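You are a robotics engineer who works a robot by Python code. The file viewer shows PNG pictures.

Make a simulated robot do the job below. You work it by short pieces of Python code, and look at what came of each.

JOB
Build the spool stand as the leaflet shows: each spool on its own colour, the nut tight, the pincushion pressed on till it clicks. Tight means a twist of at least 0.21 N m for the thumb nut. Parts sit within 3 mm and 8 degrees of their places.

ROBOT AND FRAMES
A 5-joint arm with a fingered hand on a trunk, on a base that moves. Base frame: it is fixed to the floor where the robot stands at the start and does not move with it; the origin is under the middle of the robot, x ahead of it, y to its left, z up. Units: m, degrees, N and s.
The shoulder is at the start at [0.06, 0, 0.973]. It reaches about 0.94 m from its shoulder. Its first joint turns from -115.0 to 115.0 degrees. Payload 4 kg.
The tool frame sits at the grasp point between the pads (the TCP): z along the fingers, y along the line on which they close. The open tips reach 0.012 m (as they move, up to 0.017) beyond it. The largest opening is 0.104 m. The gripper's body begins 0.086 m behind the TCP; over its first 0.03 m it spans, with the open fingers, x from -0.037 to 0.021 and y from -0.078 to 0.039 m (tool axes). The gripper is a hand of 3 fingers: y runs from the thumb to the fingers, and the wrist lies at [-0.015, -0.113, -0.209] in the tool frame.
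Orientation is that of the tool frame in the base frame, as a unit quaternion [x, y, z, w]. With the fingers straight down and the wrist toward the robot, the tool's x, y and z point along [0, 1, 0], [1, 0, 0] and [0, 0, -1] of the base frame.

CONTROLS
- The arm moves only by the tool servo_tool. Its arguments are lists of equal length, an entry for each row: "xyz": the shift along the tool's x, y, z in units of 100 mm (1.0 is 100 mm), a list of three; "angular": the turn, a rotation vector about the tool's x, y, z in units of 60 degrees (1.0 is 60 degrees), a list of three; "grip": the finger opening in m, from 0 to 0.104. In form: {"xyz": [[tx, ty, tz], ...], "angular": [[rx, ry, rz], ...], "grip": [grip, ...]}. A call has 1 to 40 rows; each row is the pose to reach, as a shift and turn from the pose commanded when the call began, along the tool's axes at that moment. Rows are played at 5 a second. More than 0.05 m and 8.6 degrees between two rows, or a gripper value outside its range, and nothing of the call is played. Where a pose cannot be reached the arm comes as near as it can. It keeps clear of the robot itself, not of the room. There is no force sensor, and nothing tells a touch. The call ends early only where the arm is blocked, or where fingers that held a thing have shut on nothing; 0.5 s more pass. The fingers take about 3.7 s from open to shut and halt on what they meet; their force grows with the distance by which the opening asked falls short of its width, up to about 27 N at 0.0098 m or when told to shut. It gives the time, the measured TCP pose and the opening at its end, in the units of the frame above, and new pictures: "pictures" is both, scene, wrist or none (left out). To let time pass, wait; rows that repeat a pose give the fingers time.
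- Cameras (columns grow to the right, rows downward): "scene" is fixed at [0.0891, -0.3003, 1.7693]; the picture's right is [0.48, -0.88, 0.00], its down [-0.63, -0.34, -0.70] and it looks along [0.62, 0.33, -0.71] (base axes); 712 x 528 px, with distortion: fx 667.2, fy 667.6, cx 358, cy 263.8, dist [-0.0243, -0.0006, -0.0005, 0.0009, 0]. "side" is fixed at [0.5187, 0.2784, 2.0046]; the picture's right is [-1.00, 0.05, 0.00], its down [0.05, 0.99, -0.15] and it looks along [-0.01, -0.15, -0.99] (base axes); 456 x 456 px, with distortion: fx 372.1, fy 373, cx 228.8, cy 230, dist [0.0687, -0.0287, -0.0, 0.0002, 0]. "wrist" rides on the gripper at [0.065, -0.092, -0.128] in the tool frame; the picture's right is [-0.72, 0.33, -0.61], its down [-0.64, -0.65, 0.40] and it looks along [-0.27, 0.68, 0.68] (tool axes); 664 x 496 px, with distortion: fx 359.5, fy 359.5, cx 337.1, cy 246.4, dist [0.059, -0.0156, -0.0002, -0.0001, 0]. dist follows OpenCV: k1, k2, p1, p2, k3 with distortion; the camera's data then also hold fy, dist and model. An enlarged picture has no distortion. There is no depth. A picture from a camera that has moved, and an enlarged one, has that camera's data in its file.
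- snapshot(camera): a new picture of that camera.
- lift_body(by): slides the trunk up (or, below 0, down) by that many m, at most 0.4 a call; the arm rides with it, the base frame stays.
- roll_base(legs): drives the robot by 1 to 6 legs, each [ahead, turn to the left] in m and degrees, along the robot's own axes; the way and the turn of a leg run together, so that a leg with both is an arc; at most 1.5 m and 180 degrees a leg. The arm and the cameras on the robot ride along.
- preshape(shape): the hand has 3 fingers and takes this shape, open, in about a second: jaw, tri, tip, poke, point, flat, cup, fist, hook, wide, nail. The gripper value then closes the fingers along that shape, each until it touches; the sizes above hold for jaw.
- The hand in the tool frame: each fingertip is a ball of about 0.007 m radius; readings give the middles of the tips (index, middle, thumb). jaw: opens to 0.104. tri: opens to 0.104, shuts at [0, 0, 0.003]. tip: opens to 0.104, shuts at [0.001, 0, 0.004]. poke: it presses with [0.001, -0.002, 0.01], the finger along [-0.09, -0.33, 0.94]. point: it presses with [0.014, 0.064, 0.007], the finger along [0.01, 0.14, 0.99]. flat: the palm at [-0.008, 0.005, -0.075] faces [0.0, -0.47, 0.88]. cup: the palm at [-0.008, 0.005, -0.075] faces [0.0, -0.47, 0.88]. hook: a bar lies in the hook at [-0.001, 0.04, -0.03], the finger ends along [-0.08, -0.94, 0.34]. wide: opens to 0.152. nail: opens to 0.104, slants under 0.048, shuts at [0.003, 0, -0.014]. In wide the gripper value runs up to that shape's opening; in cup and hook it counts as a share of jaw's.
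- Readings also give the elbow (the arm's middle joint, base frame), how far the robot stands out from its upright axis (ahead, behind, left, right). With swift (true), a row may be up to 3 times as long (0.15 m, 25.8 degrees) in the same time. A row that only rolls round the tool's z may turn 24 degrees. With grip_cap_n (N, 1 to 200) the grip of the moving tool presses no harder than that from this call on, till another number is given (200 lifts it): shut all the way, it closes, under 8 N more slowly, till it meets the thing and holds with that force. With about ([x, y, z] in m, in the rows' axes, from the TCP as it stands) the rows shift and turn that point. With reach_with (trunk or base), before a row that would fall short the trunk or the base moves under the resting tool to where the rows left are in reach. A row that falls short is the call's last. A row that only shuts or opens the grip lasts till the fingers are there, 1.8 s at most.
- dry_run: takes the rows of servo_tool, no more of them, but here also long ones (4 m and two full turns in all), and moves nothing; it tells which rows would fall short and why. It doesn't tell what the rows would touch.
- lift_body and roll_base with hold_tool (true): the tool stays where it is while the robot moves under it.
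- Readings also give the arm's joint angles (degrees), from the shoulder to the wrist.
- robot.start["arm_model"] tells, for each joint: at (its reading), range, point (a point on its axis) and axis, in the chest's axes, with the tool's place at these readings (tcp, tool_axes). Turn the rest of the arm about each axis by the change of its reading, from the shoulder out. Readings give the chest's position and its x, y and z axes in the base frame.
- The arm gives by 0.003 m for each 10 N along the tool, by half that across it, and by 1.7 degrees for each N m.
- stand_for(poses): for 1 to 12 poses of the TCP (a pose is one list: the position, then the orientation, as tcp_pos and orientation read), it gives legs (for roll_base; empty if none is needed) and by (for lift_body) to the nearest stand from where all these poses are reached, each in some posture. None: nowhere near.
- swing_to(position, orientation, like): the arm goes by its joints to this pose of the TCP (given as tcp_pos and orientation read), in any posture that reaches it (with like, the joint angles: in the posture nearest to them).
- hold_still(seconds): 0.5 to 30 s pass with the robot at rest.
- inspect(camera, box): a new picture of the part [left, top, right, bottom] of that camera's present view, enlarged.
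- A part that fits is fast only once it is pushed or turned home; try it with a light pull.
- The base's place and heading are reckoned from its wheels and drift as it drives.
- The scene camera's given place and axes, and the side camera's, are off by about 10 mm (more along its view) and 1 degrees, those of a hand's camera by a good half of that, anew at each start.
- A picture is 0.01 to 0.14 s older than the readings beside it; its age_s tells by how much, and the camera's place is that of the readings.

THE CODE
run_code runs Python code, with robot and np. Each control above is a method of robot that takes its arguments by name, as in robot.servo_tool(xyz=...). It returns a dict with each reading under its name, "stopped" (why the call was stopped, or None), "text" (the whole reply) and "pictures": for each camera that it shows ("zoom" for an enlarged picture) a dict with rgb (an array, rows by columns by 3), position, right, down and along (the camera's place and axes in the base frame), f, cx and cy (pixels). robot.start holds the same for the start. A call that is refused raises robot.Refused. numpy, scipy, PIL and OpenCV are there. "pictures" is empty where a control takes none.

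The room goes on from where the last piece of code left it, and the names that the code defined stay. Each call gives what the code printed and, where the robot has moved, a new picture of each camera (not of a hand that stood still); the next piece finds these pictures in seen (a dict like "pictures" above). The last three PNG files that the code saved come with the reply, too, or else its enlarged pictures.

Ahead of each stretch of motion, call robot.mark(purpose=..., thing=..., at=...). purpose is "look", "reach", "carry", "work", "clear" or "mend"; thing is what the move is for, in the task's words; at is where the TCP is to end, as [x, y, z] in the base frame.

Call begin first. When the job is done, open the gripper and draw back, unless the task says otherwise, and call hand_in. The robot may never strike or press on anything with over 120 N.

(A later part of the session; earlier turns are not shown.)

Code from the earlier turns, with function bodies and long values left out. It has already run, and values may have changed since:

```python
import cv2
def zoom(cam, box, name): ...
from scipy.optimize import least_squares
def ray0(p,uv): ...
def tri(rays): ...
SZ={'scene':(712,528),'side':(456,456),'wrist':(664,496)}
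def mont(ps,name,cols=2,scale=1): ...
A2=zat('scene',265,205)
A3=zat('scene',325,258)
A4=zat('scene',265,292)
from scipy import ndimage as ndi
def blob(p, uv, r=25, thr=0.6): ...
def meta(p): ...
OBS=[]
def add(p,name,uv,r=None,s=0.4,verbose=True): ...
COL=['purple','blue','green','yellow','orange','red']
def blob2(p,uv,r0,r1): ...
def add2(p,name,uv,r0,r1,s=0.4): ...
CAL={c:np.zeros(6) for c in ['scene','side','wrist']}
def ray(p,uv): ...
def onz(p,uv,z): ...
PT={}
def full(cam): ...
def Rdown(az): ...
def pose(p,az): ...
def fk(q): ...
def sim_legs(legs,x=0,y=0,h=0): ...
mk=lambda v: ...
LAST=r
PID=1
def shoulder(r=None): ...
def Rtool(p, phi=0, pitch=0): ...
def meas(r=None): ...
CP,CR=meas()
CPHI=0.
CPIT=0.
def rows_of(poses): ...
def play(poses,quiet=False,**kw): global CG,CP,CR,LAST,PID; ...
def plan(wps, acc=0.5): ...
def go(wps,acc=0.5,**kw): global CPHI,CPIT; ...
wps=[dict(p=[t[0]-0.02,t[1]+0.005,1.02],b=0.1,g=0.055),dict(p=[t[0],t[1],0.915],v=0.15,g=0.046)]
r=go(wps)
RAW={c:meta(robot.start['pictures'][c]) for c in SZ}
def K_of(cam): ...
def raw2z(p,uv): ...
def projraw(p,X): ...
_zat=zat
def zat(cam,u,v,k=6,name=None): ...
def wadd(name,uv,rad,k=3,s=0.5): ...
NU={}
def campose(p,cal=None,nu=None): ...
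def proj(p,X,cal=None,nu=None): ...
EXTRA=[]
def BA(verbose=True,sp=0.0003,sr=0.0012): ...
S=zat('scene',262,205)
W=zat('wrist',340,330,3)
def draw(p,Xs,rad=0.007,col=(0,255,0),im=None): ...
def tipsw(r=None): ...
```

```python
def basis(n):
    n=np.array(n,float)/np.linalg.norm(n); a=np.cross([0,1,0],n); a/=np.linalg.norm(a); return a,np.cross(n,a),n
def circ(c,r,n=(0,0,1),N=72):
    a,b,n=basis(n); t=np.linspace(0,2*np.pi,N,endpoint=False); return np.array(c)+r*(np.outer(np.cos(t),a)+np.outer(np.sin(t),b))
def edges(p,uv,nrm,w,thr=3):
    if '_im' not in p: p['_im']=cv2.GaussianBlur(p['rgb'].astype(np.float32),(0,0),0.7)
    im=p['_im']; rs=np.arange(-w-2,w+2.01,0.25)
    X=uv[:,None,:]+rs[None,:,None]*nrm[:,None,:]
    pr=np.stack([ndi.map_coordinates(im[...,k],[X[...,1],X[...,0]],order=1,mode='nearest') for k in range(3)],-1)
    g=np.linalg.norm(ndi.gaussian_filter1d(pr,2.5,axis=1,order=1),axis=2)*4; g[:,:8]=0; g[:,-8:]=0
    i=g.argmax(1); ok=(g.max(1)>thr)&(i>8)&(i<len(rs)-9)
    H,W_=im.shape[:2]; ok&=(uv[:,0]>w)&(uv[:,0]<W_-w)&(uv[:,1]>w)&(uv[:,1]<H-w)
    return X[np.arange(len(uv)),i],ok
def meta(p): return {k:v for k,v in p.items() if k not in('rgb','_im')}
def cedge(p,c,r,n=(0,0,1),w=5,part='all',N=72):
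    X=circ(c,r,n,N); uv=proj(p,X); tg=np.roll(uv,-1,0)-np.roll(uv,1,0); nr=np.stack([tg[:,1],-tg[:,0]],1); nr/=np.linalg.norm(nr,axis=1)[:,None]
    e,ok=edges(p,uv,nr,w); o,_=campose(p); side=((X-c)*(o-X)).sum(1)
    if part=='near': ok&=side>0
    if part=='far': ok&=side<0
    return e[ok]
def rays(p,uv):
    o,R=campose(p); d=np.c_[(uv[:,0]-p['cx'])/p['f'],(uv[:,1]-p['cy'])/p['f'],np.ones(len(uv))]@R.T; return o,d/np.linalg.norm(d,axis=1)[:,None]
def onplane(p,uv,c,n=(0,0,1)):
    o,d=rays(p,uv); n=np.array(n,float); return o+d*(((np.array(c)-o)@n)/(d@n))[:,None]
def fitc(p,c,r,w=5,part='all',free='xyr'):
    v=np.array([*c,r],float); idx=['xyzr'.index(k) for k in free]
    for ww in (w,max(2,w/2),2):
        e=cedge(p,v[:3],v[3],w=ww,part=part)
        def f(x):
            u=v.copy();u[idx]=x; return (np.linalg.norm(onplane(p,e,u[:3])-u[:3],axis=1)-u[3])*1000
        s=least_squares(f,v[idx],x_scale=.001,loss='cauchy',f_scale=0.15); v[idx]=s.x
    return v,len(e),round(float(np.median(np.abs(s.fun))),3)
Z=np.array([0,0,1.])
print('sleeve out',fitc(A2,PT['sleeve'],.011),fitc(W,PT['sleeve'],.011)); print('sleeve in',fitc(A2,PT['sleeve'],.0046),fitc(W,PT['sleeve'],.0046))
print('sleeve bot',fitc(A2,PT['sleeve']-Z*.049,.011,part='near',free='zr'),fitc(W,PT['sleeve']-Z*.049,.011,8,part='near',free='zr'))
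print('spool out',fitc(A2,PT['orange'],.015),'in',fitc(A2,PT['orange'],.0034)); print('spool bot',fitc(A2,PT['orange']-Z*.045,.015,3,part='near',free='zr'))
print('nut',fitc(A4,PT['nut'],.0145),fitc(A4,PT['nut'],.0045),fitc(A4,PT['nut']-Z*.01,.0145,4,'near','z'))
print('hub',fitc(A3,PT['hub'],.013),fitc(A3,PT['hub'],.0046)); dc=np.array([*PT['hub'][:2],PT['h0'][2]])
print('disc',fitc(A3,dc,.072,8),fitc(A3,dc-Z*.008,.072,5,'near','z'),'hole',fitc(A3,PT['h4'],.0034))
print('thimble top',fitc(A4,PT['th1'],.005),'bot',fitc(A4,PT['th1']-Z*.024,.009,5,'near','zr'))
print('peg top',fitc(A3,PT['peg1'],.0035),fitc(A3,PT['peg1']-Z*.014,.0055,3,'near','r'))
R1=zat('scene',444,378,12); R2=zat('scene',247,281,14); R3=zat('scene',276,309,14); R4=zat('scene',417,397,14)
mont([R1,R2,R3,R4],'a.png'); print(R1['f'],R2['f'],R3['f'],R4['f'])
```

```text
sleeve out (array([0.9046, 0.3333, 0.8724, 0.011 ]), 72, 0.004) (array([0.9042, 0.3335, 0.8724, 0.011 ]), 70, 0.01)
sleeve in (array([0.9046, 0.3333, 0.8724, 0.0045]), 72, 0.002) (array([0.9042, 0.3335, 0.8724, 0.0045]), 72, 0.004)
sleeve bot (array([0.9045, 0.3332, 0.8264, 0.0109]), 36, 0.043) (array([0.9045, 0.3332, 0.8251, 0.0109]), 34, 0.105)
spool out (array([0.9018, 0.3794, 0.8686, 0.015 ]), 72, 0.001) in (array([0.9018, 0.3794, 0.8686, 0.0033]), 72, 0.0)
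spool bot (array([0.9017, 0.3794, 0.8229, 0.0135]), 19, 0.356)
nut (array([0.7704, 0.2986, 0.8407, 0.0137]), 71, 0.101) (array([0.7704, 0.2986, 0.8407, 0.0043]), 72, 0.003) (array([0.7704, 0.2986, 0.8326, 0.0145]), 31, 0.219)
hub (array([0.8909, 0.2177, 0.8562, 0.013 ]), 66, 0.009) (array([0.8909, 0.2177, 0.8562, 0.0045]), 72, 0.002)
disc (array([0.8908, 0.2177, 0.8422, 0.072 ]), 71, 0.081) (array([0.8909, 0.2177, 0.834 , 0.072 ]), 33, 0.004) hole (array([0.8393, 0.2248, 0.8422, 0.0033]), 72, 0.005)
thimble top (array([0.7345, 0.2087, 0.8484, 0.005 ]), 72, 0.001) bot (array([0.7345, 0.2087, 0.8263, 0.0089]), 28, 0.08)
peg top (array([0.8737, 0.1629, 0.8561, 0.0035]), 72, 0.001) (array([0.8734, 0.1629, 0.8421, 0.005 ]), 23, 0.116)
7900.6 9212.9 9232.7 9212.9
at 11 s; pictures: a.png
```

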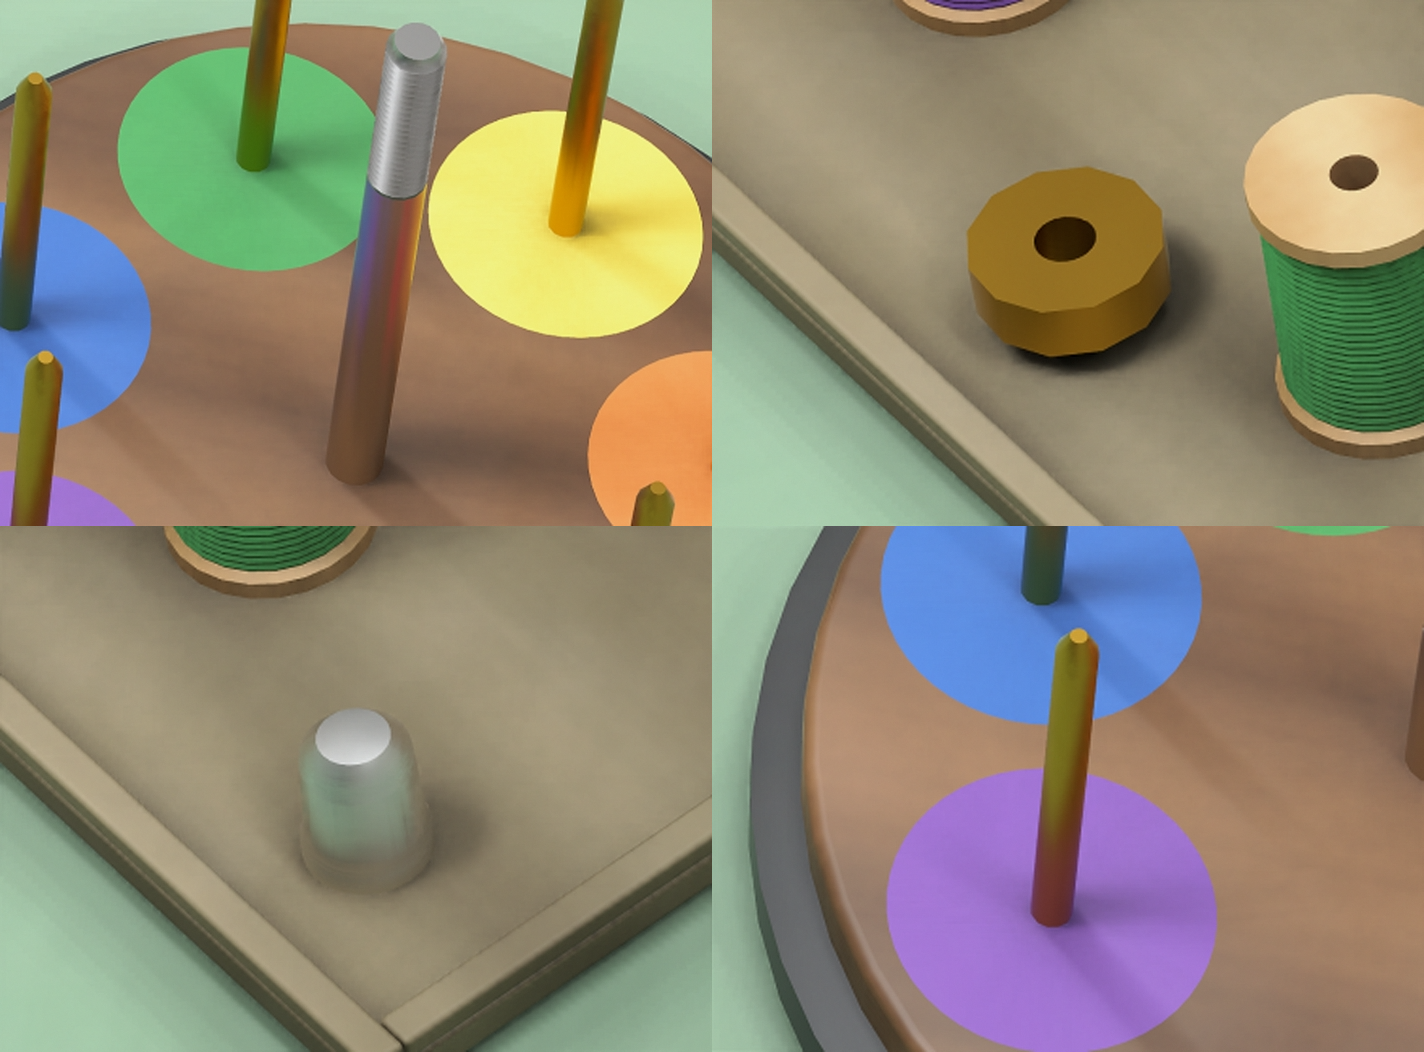

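```python
def sync():
    global CP
    CP=meas()[0].copy()
def tcp_for(X,off,phi=0,pit=0):
    p=np.array(X,float)
    for i in range(4): p=np.array(X)-Rtool(p,phi,pit)@np.array(off)
    return p
def grip(g,cap=None,n=1,**kw):
    if cap: kw['grip_cap_n']=cap
    return play([(CP,CR,g)]*n,**kw)
SH=shoulder(); sync()
g=tcp_for(PT['sleeve'],[-0.0028,0.0005,-0.008])
robot.mark(purpose='reach',thing='spacer sleeve',at=list(map(float,g)))
go([dict(p=g+Z*0.025,b=0.015,v=0.1,g=0.04),dict(p=g,v=0.08,g=0.036)])
grip(0,10)
S=zat('scene',266,222,8); W=zat('wrist',320,325,3)
mont([draw(S,tipsw()),draw(W,tipsw())],'a.png')
```

```text
t 11.9 tcp [0.9033 0.3354 0.8634] err mm [-0.1  -0.45 -1.05] deg [ 0.2  -0.3  -0.18] gap 0.0366 tips [[0.0063, 0.0255, 0.0039], [-0.0108, 0.0249, 0.0038], [0.0, -0.025, 0.0034]]
t 13.5 tcp [0.9037 0.3355 0.8632] err mm [ 0.3  -0.35 -1.25] deg [ 0.2  -0.3  -0.18] gap 0.0146 tips [[0.0064, 0.0116, 0.0042], [-0.0113, 0.014, 0.0033], [0.0007, -0.016, 0.0024]]
at 14 s; pictures: scene, wrist, side, a.png
```

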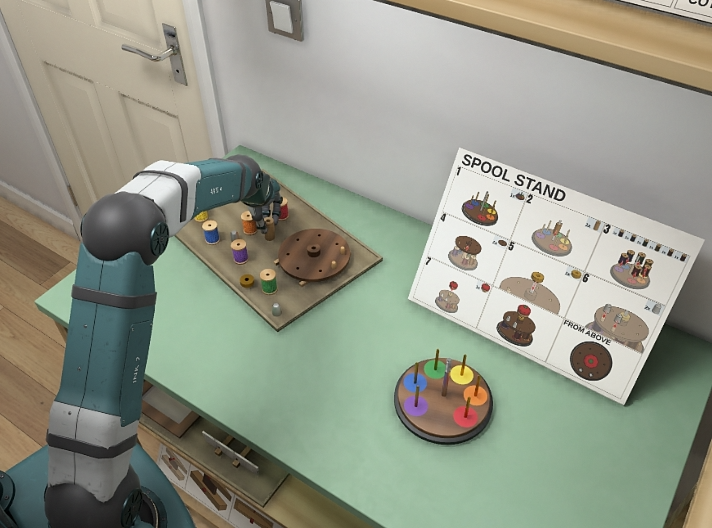

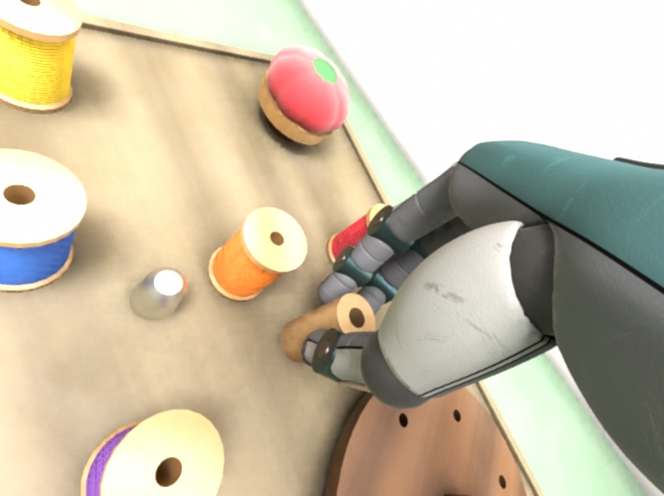

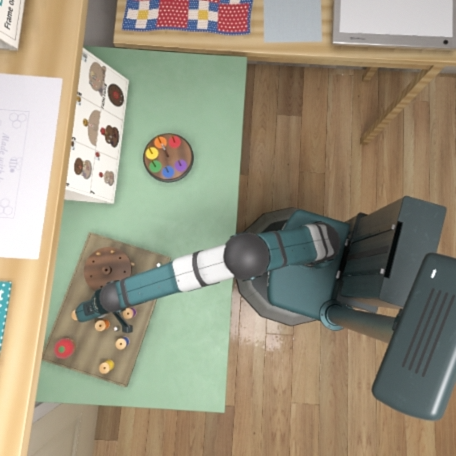

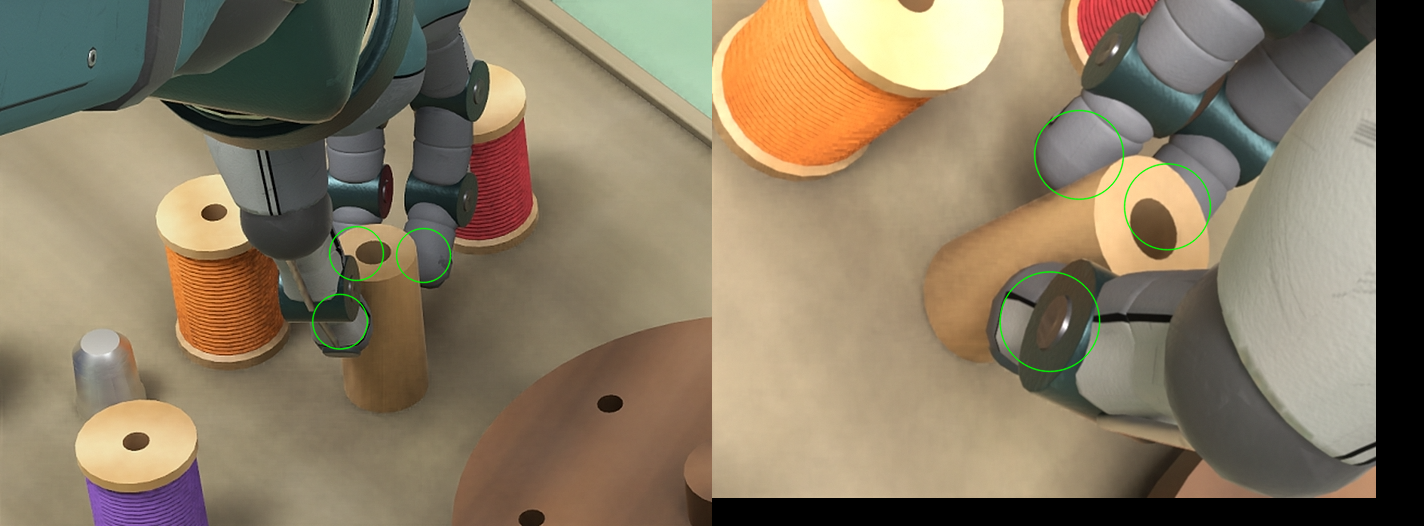

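```python
for n,uv,rad in [('blue',(18,194),.0035),('purple',(168,471),.0035),('orange',(276,238),.0035),('cush',(326,70),.009),('h0',(502,482),.0035),('h1',(457,415),.0035),('h2',(403,420),.0035),('th2',(168,282),.005)]: wadd(n,uv,rad,s=1.0 if n in('cush','th2') else 0.5)
# models: circles (height over the bottom, radius, part), side walls (h0,h1,r0,r1)
MOD={'sleeve':dict(c=[(.046,.011,'all'),(.046,.0045,'all'),(0,.011,'near')],s=[(.003,.043,.011,.011)],h=.046),
     'spool':dict(c=[(.042,.015,'all'),(.042,.0033,'all'),(0,.015,'near'),(.003,.015,'near')],s=[],h=.042)}
def sil(p,c,n,h0,h1,r0,r1,N=16):
    o,_=campose(p); v=o-c; v=v-n*(v@n); D=np.linalg.norm(v); v/=D; t=np.cross(n,v); out=[]
    for sg in(1,-1):
        hs=np.linspace(h0,h1,N); rr=np.linspace(r0,r1,N); k=rr/D
        out.append(c+np.outer(hs,n)+np.outer(rr*k,v)+np.outer(sg*rr*np.sqrt(1-k*k),t))
    return out
def fitobj(ps,mod,c,n,ws=(1.5,1.0,0.6,0.4),prior=None,verbose=True):
    M=MOD[mod]; x=np.array([*c,n[0]/n[2],n[1]/n[2]],float)
    un=lambda x:(x[:3],np.array([x[3],x[4],1])/np.linalg.norm([x[3],x[4],1]))
    for w in ws:
        c,n=un(x); E=[]
        for p in ps:
            o,R=campose(p); k=p['f']/((c-o)@R[:,2])/1000; wp=max(1.5,w*k)
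            for h,r,part in M['c']: E.append((p,'c',(h,r),cedge(p,c+n*h,r,n,wp,part,72 if r>.006 else 36),k))
            for s_ in M['s']:
                for j,X in enumerate(sil(p,c,n,*s_)):
                    uv=proj(p,X); d=uv[-1]-uv[0]; nr=np.tile([d[1],-d[0]]/np.linalg.norm(d),(len(uv),1)); e,ok=edges(p,uv,nr,wp); E.append((p,'s',(s_,j),e[ok],k))
        def f(x,split=False):
            c,n=un(x); r=[]
            for p,t,a,e,k in E:
                if len(e)==0: r.append(np.zeros(0)); continue
                if t=='c':
                    cc=c+n*a[0]; X=onplane(p,e,cc,n)-cc; u=X/np.linalg.norm(X,axis=1)[:,None]
                    q=proj(p,cc+u*a[1]); tg=proj(p,cc+u*a[1]+np.cross(n,u)*1e-4)-q; tg/=np.linalg.norm(tg,axis=1)[:,None]
                    r.append(((e-q)[:,0]*tg[:,1]-(e-q)[:,1]*tg[:,0])/k)
                else:
                    uv=proj(p,sil(p,c,n,*a[0],N=2)[a[1]]); d=uv[1]-uv[0]; d/=np.linalg.norm(d); r.append(((e-uv[0])@[d[1],-d[0]])/k)
            if split: return r
            if prior: r.append(prior(c,n))
            return np.concatenate(r)
        s=least_squares(f,x,x_scale=[.001]*3+[.02]*2,loss='cauchy',f_scale=max(0.1,w*0.2)); x=s.x
    c,n=un(x)
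    if verbose: print(mod,'bottom',c,'tilt deg',np.degrees(n[:2]).round(2),'inl',[(int((abs(r)<0.2).sum()),len(r)) for r in f(x,True)])
    return c,n
def poly(im,uv,col,closed=True): cv2.polylines(im,[np.round(uv*16).astype(np.int32)],closed,col,1,cv2.LINE_AA,4)
def drawobj(p,mod,c,n,col=(0,255,0),im=None):
    im=p['rgb'].copy() if im is None else im
    for h,r,part in MOD[mod]['c']:
        for uv in proj(p,circ(c+n*h,r,n,36)): cv2.circle(im,tuple(int(round(a*16)) for a in uv),14,col,-1,cv2.LINE_AA,4)
    for s_ in MOD[mod]['s']:
        for X in sil(p,c,n,*s_,N=8):
            for uv in proj(p,X): cv2.circle(im,tuple(int(round(a*16)) for a in uv),14,col,-1,cv2.LINE_AA,4)
    return im
c,n=fitobj([S,W],'sleeve',PT['sleeve']-Z*.046,Z)
def inhand(c,n):
    p,R=meas(); return R.T@(c-p),R.T@n
HC,HN=inhand(c,n); print(HC,HN)
def look(X,ks=8,kw=3):
    a=projraw({**RAW['scene'],'cam':'scene'},X); S=zat('scene',a[0],a[1],ks)
    W0=zat('wrist',320,325,kw); b=projraw(W0,X); W=zat('wrist',b[0],b[1],kw); return S,W
sync()
h=tcp_for(PT['rod']+Z*0.008,HC)
robot.mark(purpose='carry',thing='spacer sleeve',at=list(map(float,h-Z*0.105)))
go([dict(p=CP+Z*0.075,b=0.025,v=0.15),dict(p=(CP+h)/2*[1,1,0]+Z*1.0,b=0.15),dict(p=h+Z*0.03,b=0.028),dict(p=h,v=0.08)])
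S,W=look(PT['rod']+Z*0.02)
p,R=meas(); c,n=fitobj([S,W],'sleeve',p+R@HC,R@HN); print(inhand(c,n))
mont([drawobj(S,'sleeve',c,n),drawobj(W,'sleeve',c,n)],'a.png')
```

```text
wrist blue [ 57.67 253.57] (60.1, 91.7) 48
wrist purple [332.91 422.44] (72.0, 93.0) 48
wrist orange [331.48 249.64] (36.3, 47.1) 48
wrist cush [329.63 209.26] (45.1, 93.8) 47
wrist h0 [332.38 451.4 ] (18.8, 40.9) 48
wrist h1 [333.72 258.88] (20.1, 37.6) 48
wrist h2 [333.64 276.25] (25.9, 42.1) 48
wrist th2 [326.84 249.34] (74.1, 84.0) 48
sleeve bottom [0.9038 0.333  0.8254] tilt deg [ 1.16 -1.38] inl [(54, 58), (36, 36), (32, 34), (13, 15), (5, 8), (51, 55), (36, 36), (30, 32), (2, 6), (15, 15)]
[-0.0023 -0.0003  0.0378] [-0.0334  0.0108 -0.9994]
t 17.2 tcp [ 0.7029 -0.1374  0.9837] err mm [0.35 1.05 0.47] deg [ 0.05 -0.1  -0.28] gap 0.0097 tips [[0.0064, 0.0054, 0.0015], [-0.0107, 0.0128, 0.0042], [0.0013, -0.0117, 0.0019]]
sleeve bottom [ 0.7019 -0.1398  0.9441] tilt deg [-1.24 -0.93] inl [(10, 14), (7, 9), (3, 3), (0, 0), (0, 4), (17, 21), (10, 14), (3, 8), (3, 4), (0, 1)]
(array([-0.0025,  0.0007,  0.0396]), array([-0.0278, -0.0082, -0.9996]))
at 17 s; pictures: scene, wrist, side, a.png
```

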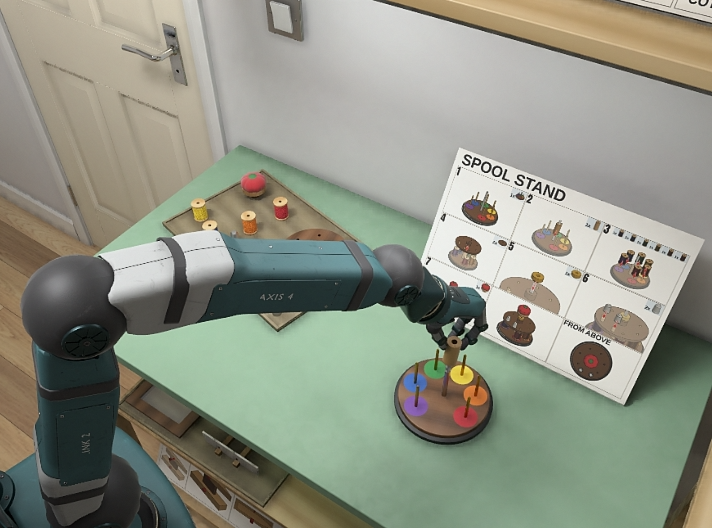

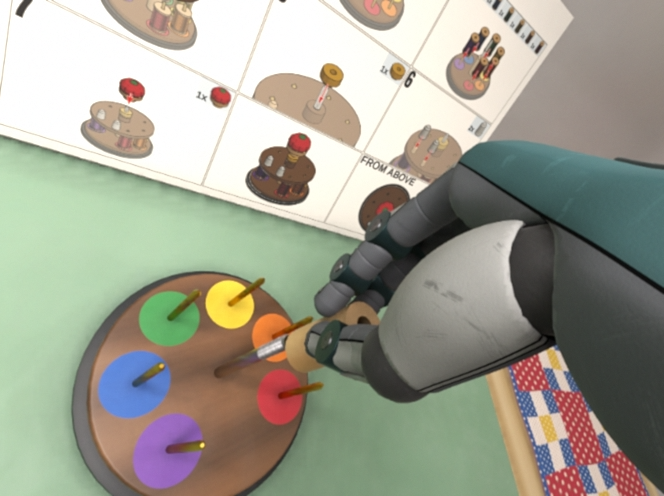

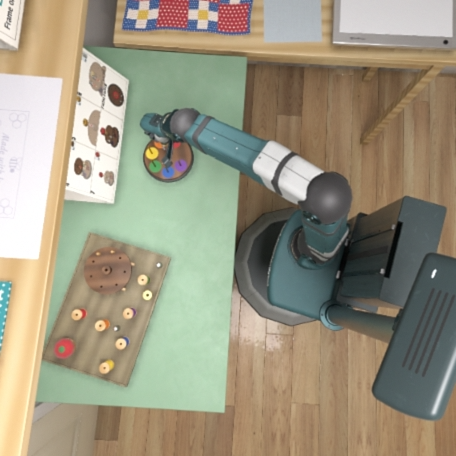

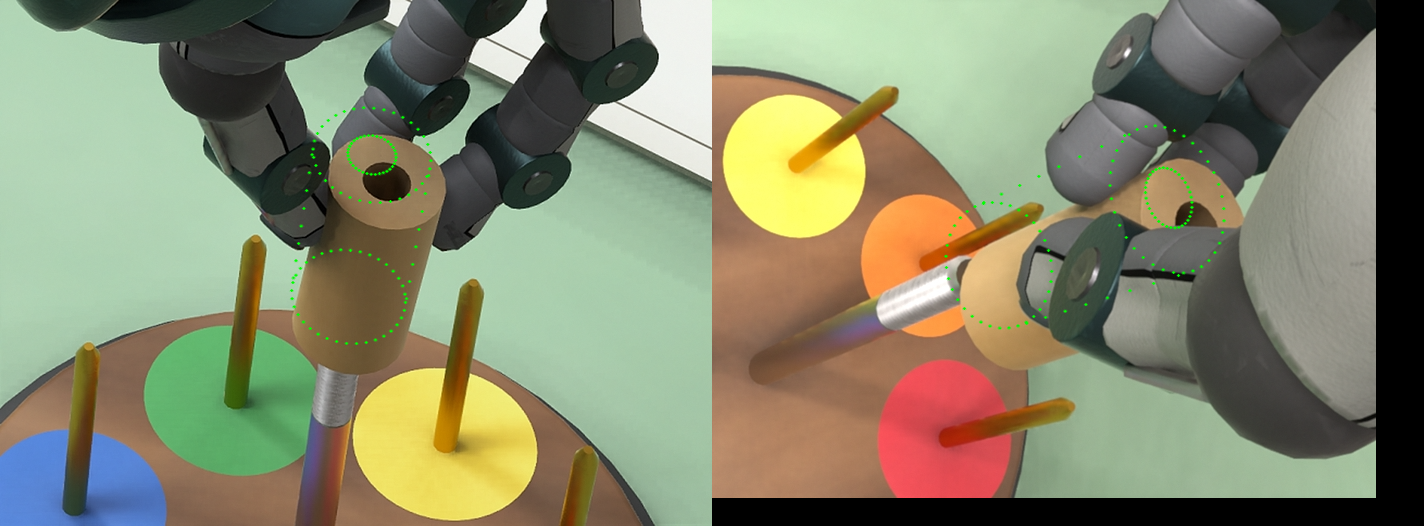

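```python
S0,W0=S,W
S,W=look(PT['rod']+Z*0.02)
Wb=zat('wrist',200,385,2.2)
for cn in COL:
    v,ne,md=fitc(Wb,PT['p_'+cn],0.02,10,free='xyr'); print(cn,v,(v[:2]-PT['p_'+cn][:2])*1000,ne,md)
    OBS.append((meta(Wb),'p_'+cn,proj(Wb,v[:3]),0.5))
top,e=tri([ray(S,(386,181)),ray(W,(479,222))]); print(top,e)
c,n=fitobj([S,W],'sleeve',top-Z*.046,Z,ws=(2.5,1.5,1,.6,.4)); print(inhand(c,n))
mont([drawobj(S,'sleeve',c,n),drawobj(W,'sleeve',c,n),draw(Wb,[PT['t_'+k] for k in COL],0.001)],'a.png')
print(robot.snapshot(camera='side')['text'])
```

```text
purple [ 0.6608 -0.1045  0.8395  0.0196] [0.7662 2.8701] 68 0.002
blue [ 0.7017 -0.0851  0.8395  0.0196] [0.9123 2.8209] 72 0.002
green [ 0.7424 -0.105   0.8395  0.0196] [0.9761 2.7331] 69 0.002
yellow [ 0.7522 -0.1491  0.8395  0.0196] [0.9271 2.7227] 69 0.003
orange [ 0.7238 -0.1843  0.8395  0.0196] [0.8118 2.7657] 51 0.006
red [ 0.6785 -0.1841  0.8395  0.0196] [0.7073 2.8136] 70 0.0
[ 0.6973 -0.1451  0.9889] [0.06, 0.06]
sleeve bottom [ 0.6954 -0.1426  0.9437] tilt deg [ 1.55 -3.39] inl [(68, 70), (36, 36), (30, 30), (16, 16), (7, 9), (18, 27), (7, 12), (2, 4), (0, 0), (9, 13)]
(array([-0.0086, -0.0028,  0.04  ]), array([-0.0325,  0.0566, -0.9979]))
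taken
at 17 s; pictures: a.png
```

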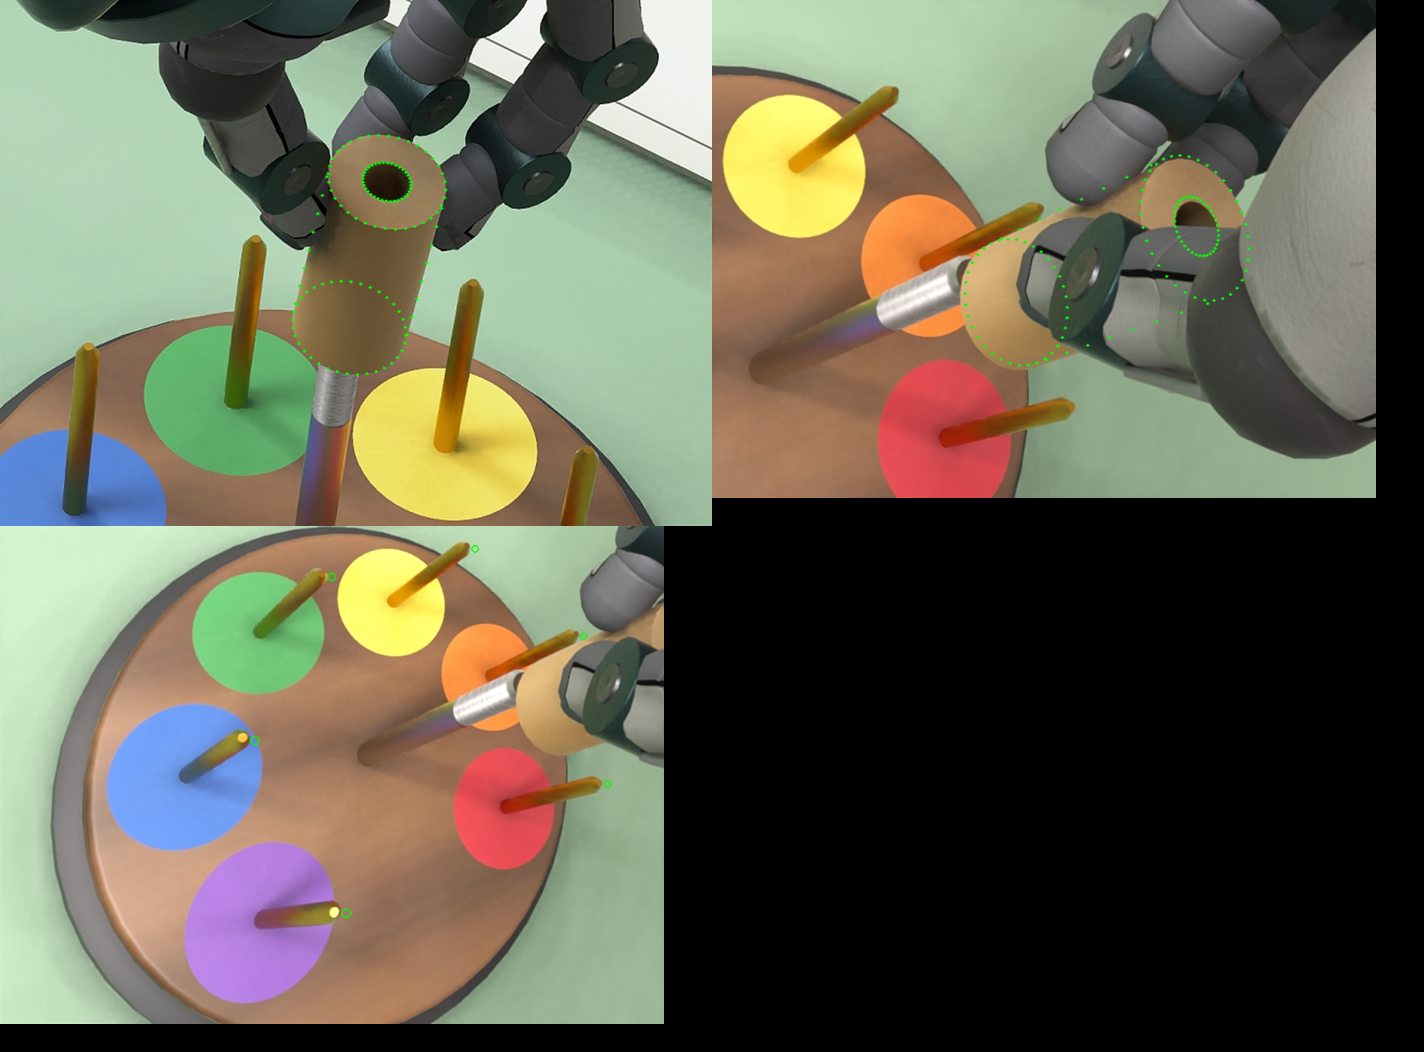

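```python
add(Wb,'t_purple',(334,386),8,0.5); add(Wb,'t_blue',(242,211),8,0.5)
add(R1,'t_purple',(45,357),11,1); add(R1,'t_blue',(36,78),11,1); add(R1,'rod',(417,41),27,1)
BA(False)
def campose(p,cal=None,nu=None):
    if cal is None:
        cal=CAL[p['cam']]
        if p['cam']=='wrist' and nu is None: nu=NU.get(p.get('pid'))
    if '_R' not in p:
        R=np.stack([p['right'],p['down'],p['along']],1); U,_,Vt=np.linalg.svd(R); p['_R']=U@Vt
    R=p['_R']
    if nu is not None: cal=cal+nu
    return np.array(p['position'])+R@cal[:3], R@cv2.Rodrigues(np.array(cal[3:],float))[0]
top,e=tri([ray(S,(386,181)),ray(W,(483,228))]); print(top,e)
c,n=fitobj([S,W],'sleeve',top-n*.046,n,ws=(1.5,1,.6,.4)); print(inhand(c,n))
for k in COL: print(k,PT['p_'+k],PT['t_'+k][2],PT[k])
mont([drawobj(S,'sleeve',c,n),drawobj(W,'sleeve',c,n)],'a.png')
```

```text
wrist t_purple [333.77 385.67] (8.9, 10.6) 48
wrist t_blue [242.14 211.13] (9.0, 9.6) 48
scene t_purple [ 45.03 356.67] (12.6, 15.4) 45
scene t_blue [34.88 77.91] (11.6, 15.4) 38
scene rod [417.13  40.76] (36.9, 46.5) 43
cost 41.63404320426725 312
scene [ 4.2411 -9.7304 -5.8586] [-0.1789  0.4601  1.2035] [1.2994 1.2849 1.3241]
side [-5.0247  3.7222  7.0371] [-0.2094  0.0283 -0.2162] [1.5959 1.4334 1.1983]
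wrist [0.783  1.8088 7.3426] [-0.4082 -0.8845  0.8876] [0.5061 0.4885 0.8139]
nu 0 [-1.05  2.23 -0.74] [-0.09  0.05 -0.06]
nu 1 [-0.38  0.06  0.27] [-0.   -0.11  0.05]
nu 2 [-0.14 -0.64  0.15] [ 0.01  0.02 -0.  ]
nu 4 [ 0.31  0.05 -1.15] [0.01 0.03 0.02]
nu 5 [0.09 0.11 0.23] [ 0.01  0.01 -0.04]
rod [ 0.7026 -0.1389  0.9361] [0.9  0.63 1.16]
sleeve [0.9061 0.3338 0.8711] [0.74 0.51 0.87]
  big wrist 2 [0.8737 0.3299 0.9116] [ 8.3 12.9]
[ 0.6966 -0.1443  0.9905] [0.0, 0.0]
sleeve bottom [ 0.6953 -0.1417  0.9448] tilt deg [ 1.29 -3.48] inl [(67, 69), (36, 36), (30, 30), (16, 16), (7, 9), (25, 38), (8, 18), (32, 33), (4, 5), (10, 11)]
(array([-0.0079, -0.0034,  0.0389]), array([-0.0365,  0.0538, -0.9979]))
purple [ 0.6617 -0.1062  0.8384] 0.8953805998058704 [0.8232 0.3493 0.8672]
blue [ 0.7025 -0.0868  0.8383] 0.8953814996459493 [0.8434 0.434  0.8672]
green [ 0.743  -0.1066  0.8384] 0.8953789984452786 [0.7803 0.2531 0.8672]
yellow [ 0.7528 -0.1507  0.8383] 0.8953741733208148 [0.8893 0.4976 0.8673]
orange [ 0.7245 -0.1858  0.8383] 0.8953739261702629 [0.9034 0.3799 0.8672]
red [ 0.6793 -0.1856  0.8384] 0.8953806261279526 [0.9718 0.345  0.8672]
at 17 s; pictures: a.png
```

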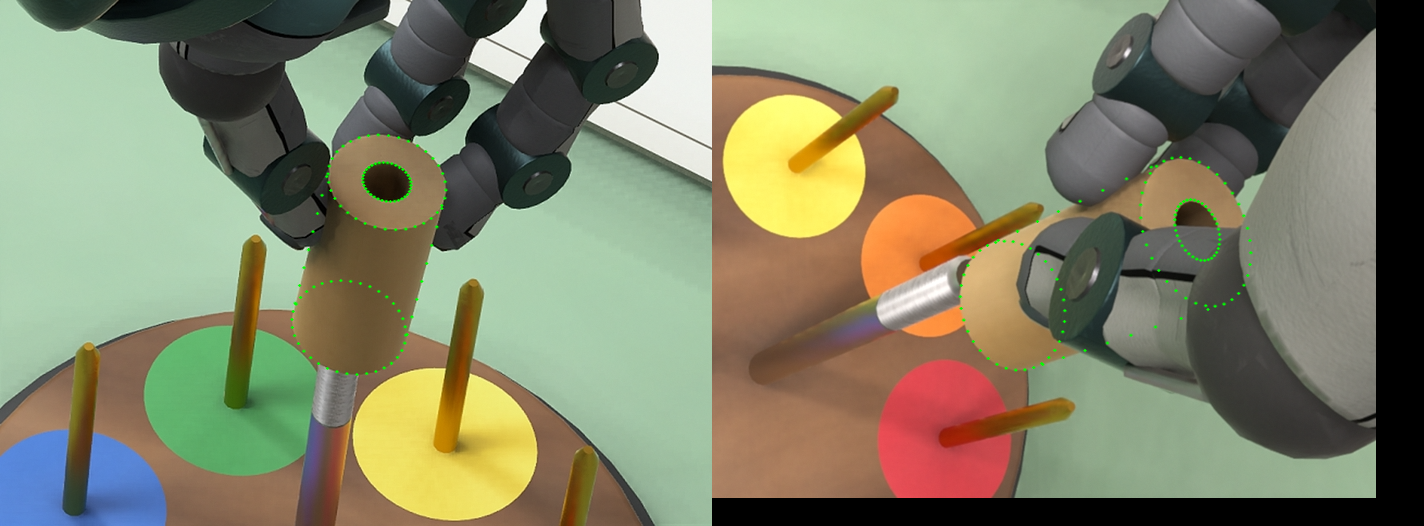

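```python
def inhandc(c,n): return CR.T@(c-CP),CR.T@n
def level(X,HC,HN):
    s=least_squares(lambda v:(Rtool(tcp_for(X,HC,*v),*v)@HN)[:2],[CPHI,CPIT],diff_step=None); return float(s.x[0]),float(s.x[1])
def wfix(circles,k=2.2,at=None,verbose=True):
    # correct the wrist camera's pose from known flat circles
    W0=zat('wrist',320,325,3); uv=projraw(W0,np.mean([c for c,r in circles],0) if at is None else at); Wb=zat('wrist',uv[0],uv[1],k)
    NU.setdefault(PID,np.zeros(6))
    for w in(6,3,2):
        E=[(c,r,cedge(Wb,c,r,w=w,N=72 if r>.006 else 24)) for c,r in circles]
        def f(x):
            NU[PID]=x
            return np.concatenate([(np.linalg.norm(onplane(Wb,e,c)-c,axis=1)-r)/0.0003 for c,r,e in E if len(e)]+[np.tile(x/np.array([.0007]*3+[.0007]*3)/4,16)])
        s=least_squares(f,NU[PID].copy(),x_scale=.001,loss='cauchy',f_scale=1.0); NU[PID]=s.x
    if verbose: print('wfix',(s.x[:3]*1000).round(2),np.degrees(s.x[3:]).round(2),'inl',int((abs(s.fun[:-96])<0.7).sum()),len(s.fun)-96)
    return Wb
def truetcp():
    p=zat('wrist',320,325,3); campose(p); return meas()[0]+p['_R']@NU.get(PID,np.zeros(6))[:3]
PATCH=lambda ks:[(PT['p_'+k],0.0196) for k in ks]
print('true-cmd',(truetcp()-CP)*1000)
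HC,HN=inhandc(c,n); X=PT['rod']+Z*0.003; ph,pi_=level(X,HC,HN); print(ph,pi_)
go([dict(p=tcp_for(X,HC,ph,pi_),phi=ph,pit=pi_,v=0.05)])
wfix(PATCH(COL)); print('true-cmd',(truetcp()-CP)*1000)
S,W=look(PT['rod']+Z*0.02); c,n=fitobj([S,W],'sleeve',CP+CR@HC,CR@HN,ws=(2.5,1.5,1,.6,.4)); print((c-PT['rod'])*1000)
mont([drawobj(S,'sleeve',c,n),drawobj(W,'sleeve',c,n)],'a.png')
```

```text
true-cmd [0.3238 0.8247 0.3269]
2.4446205377316335 3.1460477096036676
t 18.3 tcp [ 0.7083 -0.1324  0.9784] err mm [-0.28  0.54  0.99] deg [-0.09  0.25  0.06] gap 0.0096 tips [[0.005, 0.0061, 0.002], [-0.0112, 0.0137, 0.0043], [0.0006, -0.0132, 0.0035]]
wfix [ 1.08  0.16 -0.33] [-0.03  0.03 -0.03] inl 372 379
true-cmd [-0.7369 -0.0767  1.833 ]
sleeve bottom [ 0.7039 -0.1403  0.9395] tilt deg [-2.35 -1.28] inl [(68, 69), (36, 36), (32, 35), (16, 16), (10, 12), (17, 42), (7, 17), (23, 34), (3, 4), (9, 13)]
[ 1.3275 -1.3778  3.3768]
at 18 s; pictures: scene, wrist, side, a.png
```

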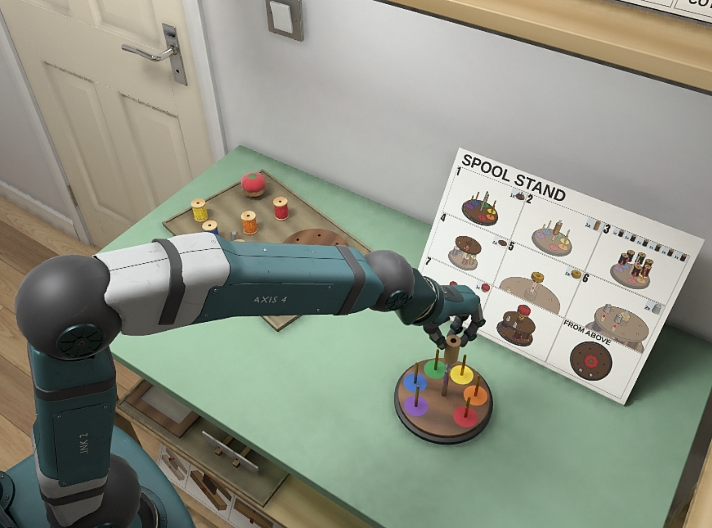

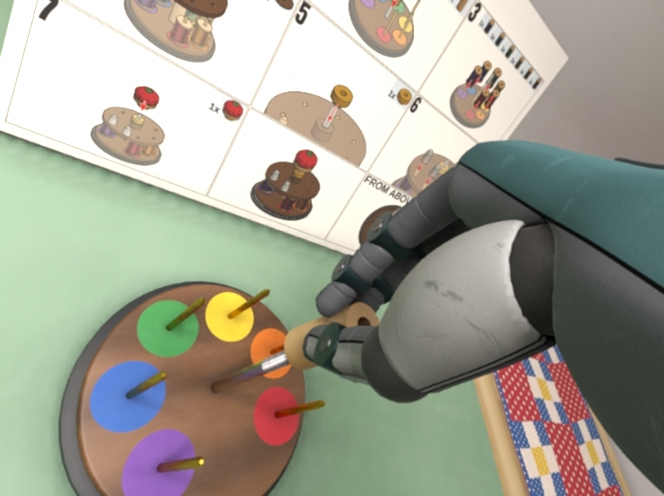

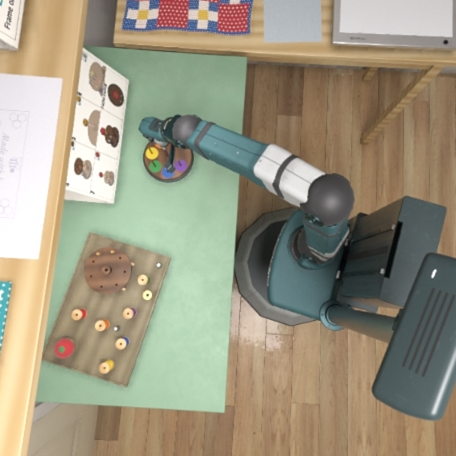

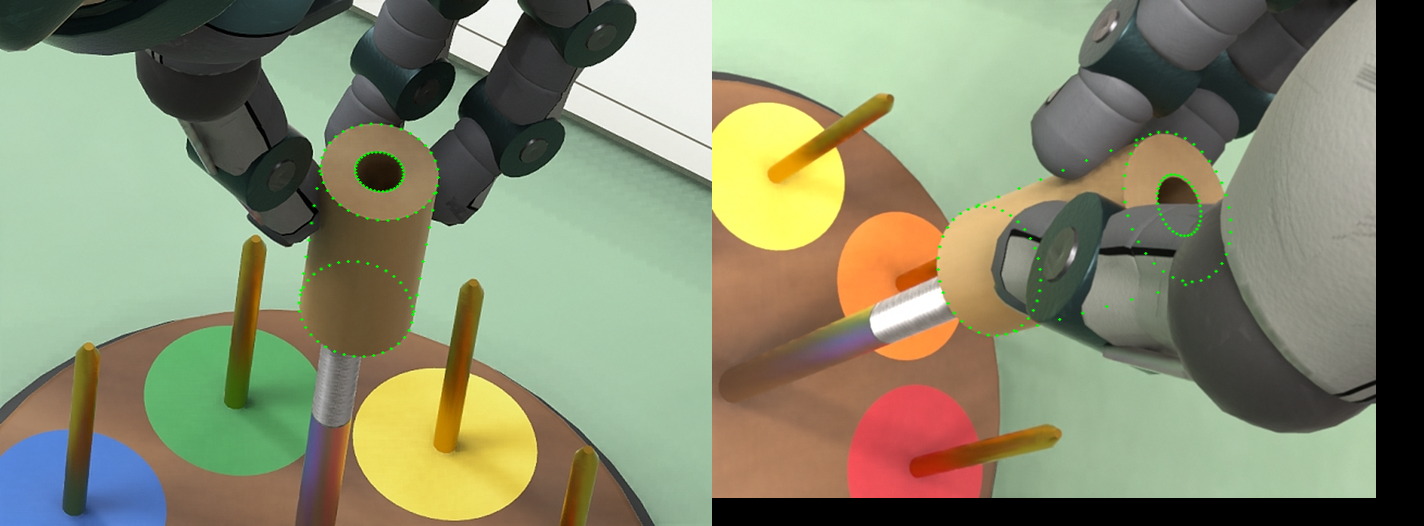

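```python
HC,HN=inhandc(c+np.array([0.0006,-0.0003,0]),n); X=PT['rod']; ph,pi_=level(X,HC,HN); print(ph,pi_)
go([dict(p=tcp_for(X+Z*0.0015,HC,ph,pi_),phi=ph,pit=pi_,v=0.04),dict(p=tcp_for(X-Z*0.006,HC,ph,pi_),v=0.02)])
wfix(PATCH(COL)); print('true-cmd',(truetcp()-CP)*1000)
S,W=look(PT['rod']+Z*0.015); c,n=fitobj([S,W],'sleeve',CP+CR@HC,CR@HN,ws=(2.5,1.5,1,.6,.4)); print((c-PT['rod'])*1000)
mont([drawobj(S,'sleeve',c,n),drawobj(W,'sleeve',c,n)],'a.png')
```

```text
5.5166564244533145 1.915281453976582
t 19.4 tcp [ 0.7078 -0.1302  0.9684] err mm [ 0.11 -0.11  0.75] deg [0.09 0.15 0.01] gap 0.011 tips [[0.0051, 0.0069, 0.0033], [-0.0112, 0.0137, 0.0043], [0.0004, -0.0142, 0.0028]]
wfix [ 1.06  0.33 -0.79] [-0.1   0.04  0.02] inl 375 383
true-cmd [-0.6261 -0.4684  1.8437]
sleeve bottom [ 0.7017 -0.1381  0.9306] tilt deg [1.45 0.56] inl [(69, 70), (36, 36), (31, 34), (16, 16), (10, 11), (23, 40), (13, 22), (34, 34), (5, 5), (9, 13)]
[-0.8851  0.8052 -5.5064]
at 19 s; pictures: scene, wrist, side, a.png
```

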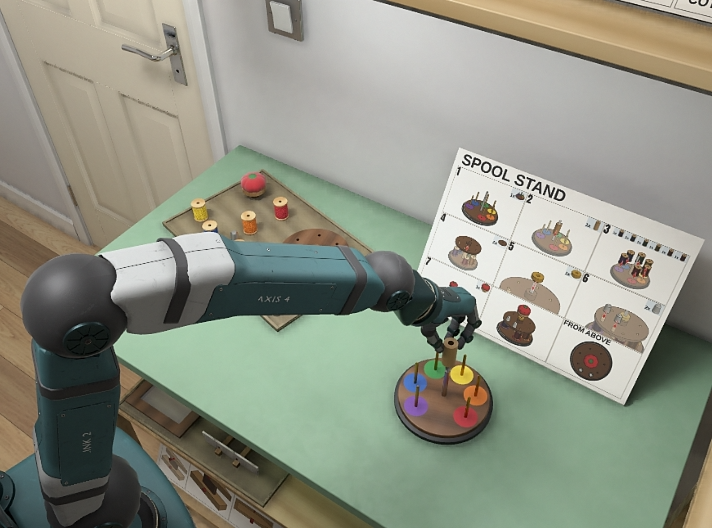

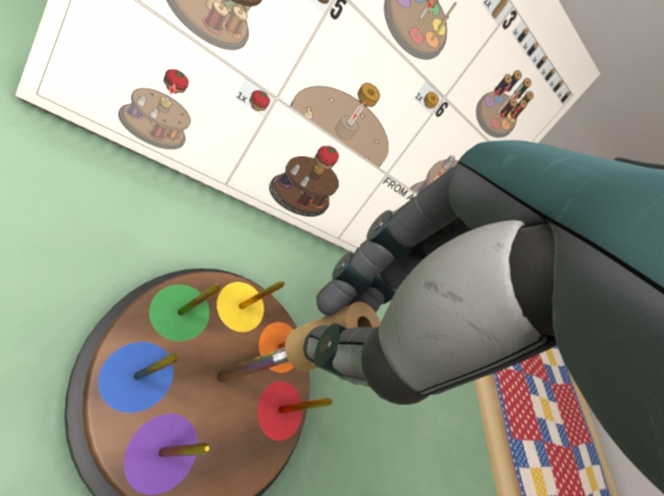

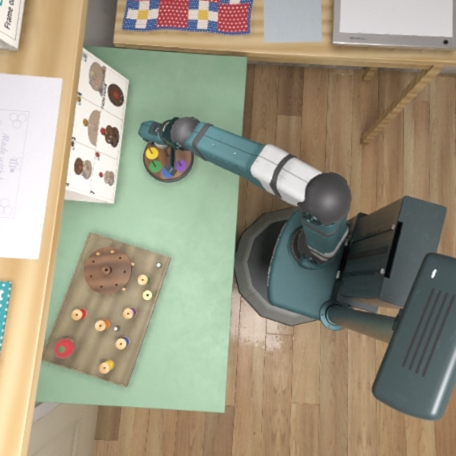

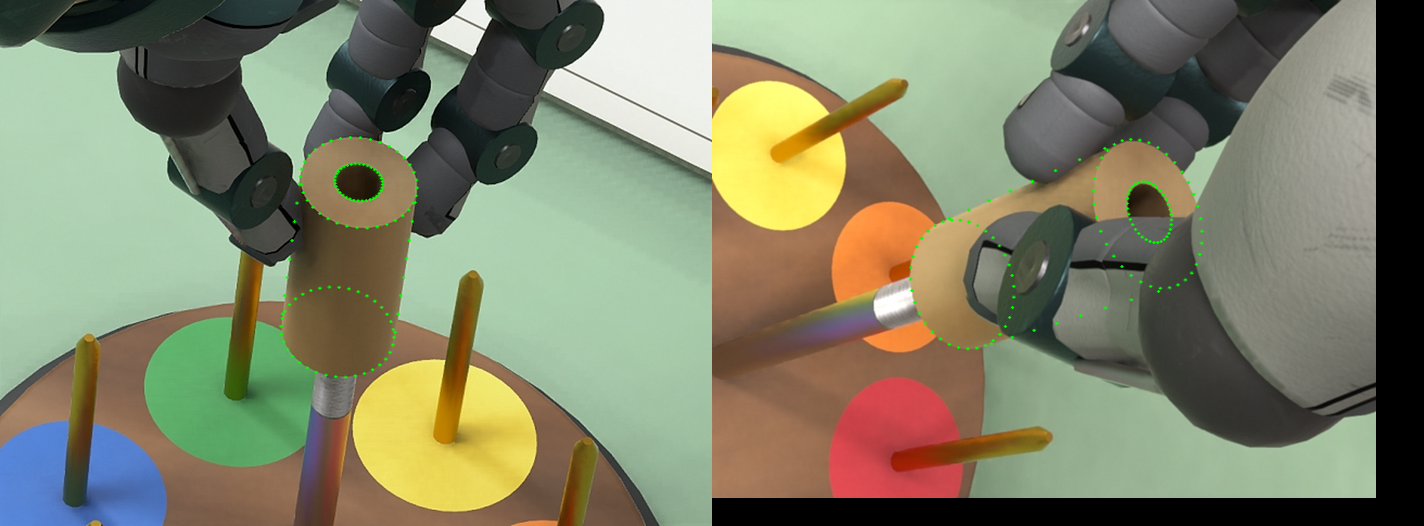

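```python
tp=truetcp(); R=meas()[1]
def tplane(p,uv,x): return (R.T@(onplane(p,np.array([uv],float),tp+R@[x,0,0],R[:,0])[0]-tp)*1000).round(1)
print('mid DIP',tplane(S,(510,153),-0.019),'mid PIP',tplane(S,(572,37),-0.019),'idx DIP',tplane(S,(404,99),-0.001),'thumb IP',tplane(S,(265,190),-0.008))
print('thumb IP wrist',tplane(W,(318,265),0.010),'idx DIP wrist',tplane(W,(363,35),0.015))
X,e=tri([ray(S,(180,80)),ray(W,(590,335))]); print('thumb ball',R.T@(X-tp)*1000,e)
X,e=tri([ray(S,(345,140)),ray(W,(336,138))]); print('idx tip',R.T@(X-tp)*1000,e)
print(1000/S['f']*np.linalg.norm(tp-S['position']))
S2=zat('scene',445,320,5); B=zat('side',160,135,6); mont([S2,B],'a.png')
```

```text
mid DIP [-19.   28.4  -5.3] mid PIP [-19.   42.  -29.5] idx DIP [ -1.   17.  -11.7] thumb IP [ -8.  -21.4 -18.3]
thumb IP wrist [ 10.  -23.8 -14.8] idx DIP wrist [15.  14.5 -9.5]
thumb ball [ -0.4394 -34.991  -51.9947] [0.41, 0.41]
idx tip [6.4495 7.9282 2.983 ] [1.45, 1.45]
0.19330079524962512
at 19 s; pictures: a.png
```

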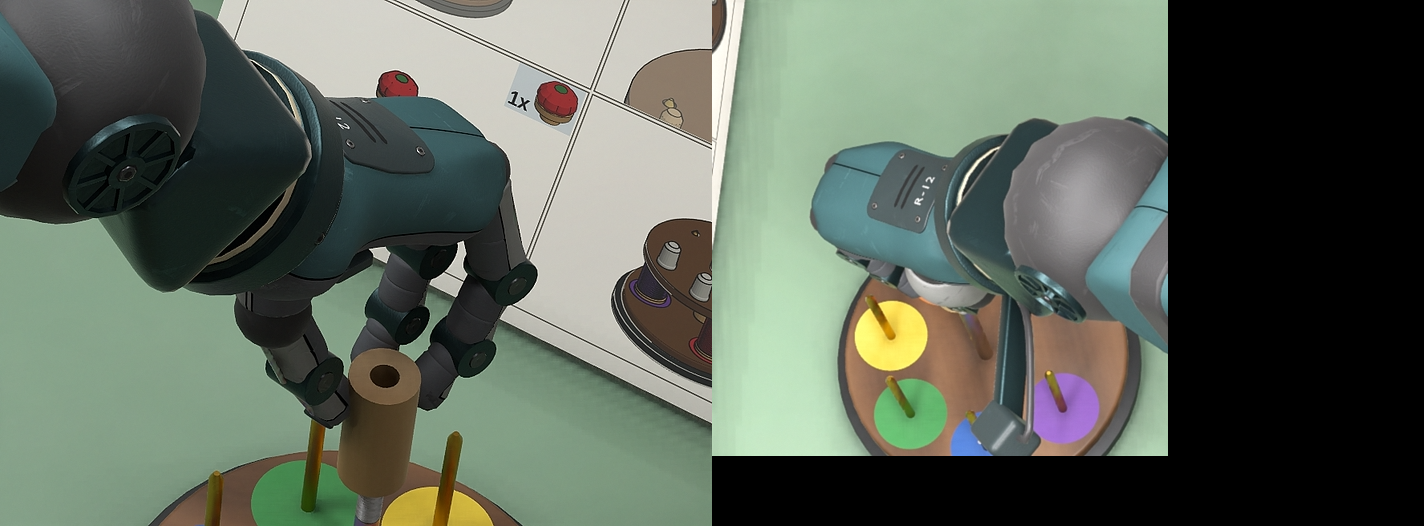

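```python
HC,HN=inhandc(c,n); ROD=PT['rod'].copy(); ZB=PT['p_red'][2]
X=np.array([ROD[0],ROD[1],ZB+0.0005]); ph,pi_=level(X,HC,HN); print(ph,pi_)
robot.mark(purpose='carry',thing='spacer sleeve',at=list(map(float,tcp_for(X,HC,ph,pi_))))
go([dict(p=tcp_for(ROD-Z*0.02,HC,ph,pi_),phi=ph,pit=pi_,v=0.04),dict(p=tcp_for(X+Z*0.01,HC,ph,pi_),v=0.07),dict(p=tcp_for(X,HC,ph,pi_),v=0.03)])
wfix(PATCH(COL)); print('true-cmd',(truetcp()-CP)*1000)
S,W=look(X+Z*0.045,6); c,n=fitobj([S,W],'sleeve',X,Z,ws=(2.5,1.5,1,.6,.4)); print((c-X)*1000)
if c[2]-ZB<0.006:
    robot.mark(purpose='clear',thing='spacer sleeve',at=list(map(float,CP+Z*0.085)))
    grip(0.025)
S2,W2=look(X+Z*0.045,6)
mont([drawobj(S,'sleeve',c,n),drawobj(W,'sleeve',c,n),S2,W2],'a.png')
Sh=[o[0] for o in OBS if not isinstance(o[1],str)][0]
tp,R=Sh['tcp']; print('open46: mid DIP',tplane(Sh,(459,168),-0.019),'PIP',tplane(Sh,(463,84),-0.019))
```

```text
3.8948376054837324 2.8766604856973097
t 21.6 tcp [ 0.7075 -0.1304  0.8771] err mm [-0.37  1.03  0.95] deg [ 0.23 -0.15 -0.18] gap 0.0114 tips [[0.0051, 0.0069, 0.0033], [-0.0112, 0.0137, 0.0043], [-0.0002, -0.014, 0.0025]]
wfix [-1.17 -0.61  0.57] [-0.03 -0.   -0.03] inl 266 286
true-cmd [0.5526 1.6562 0.0547]
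sleeve bottom [ 0.7018 -0.1383  0.8384] tilt deg [ 0.21 -0.23] inl [(59, 60), (18, 23), (33, 34), (16, 16), (1, 5), (26, 32), (11, 15), (28, 29), (4, 6), (12, 15)]
[-0.727   0.5639 -0.4105]
t 22.7 tcp [ 0.7075 -0.1304  0.8767] err mm [-0.37  1.03  0.55] deg [ 0.23 -0.15 -0.12] gap 0.0269 tips [[0.005, 0.0186, 0.0034], [-0.0114, 0.0195, 0.004], [-0.0002, -0.0205, 0.0033]]
open46: mid DIP [-19.   44.1  -6.8] PIP [-19.   56.  -33.5]
at 23 s; pictures: scene, wrist, side, a.png
```

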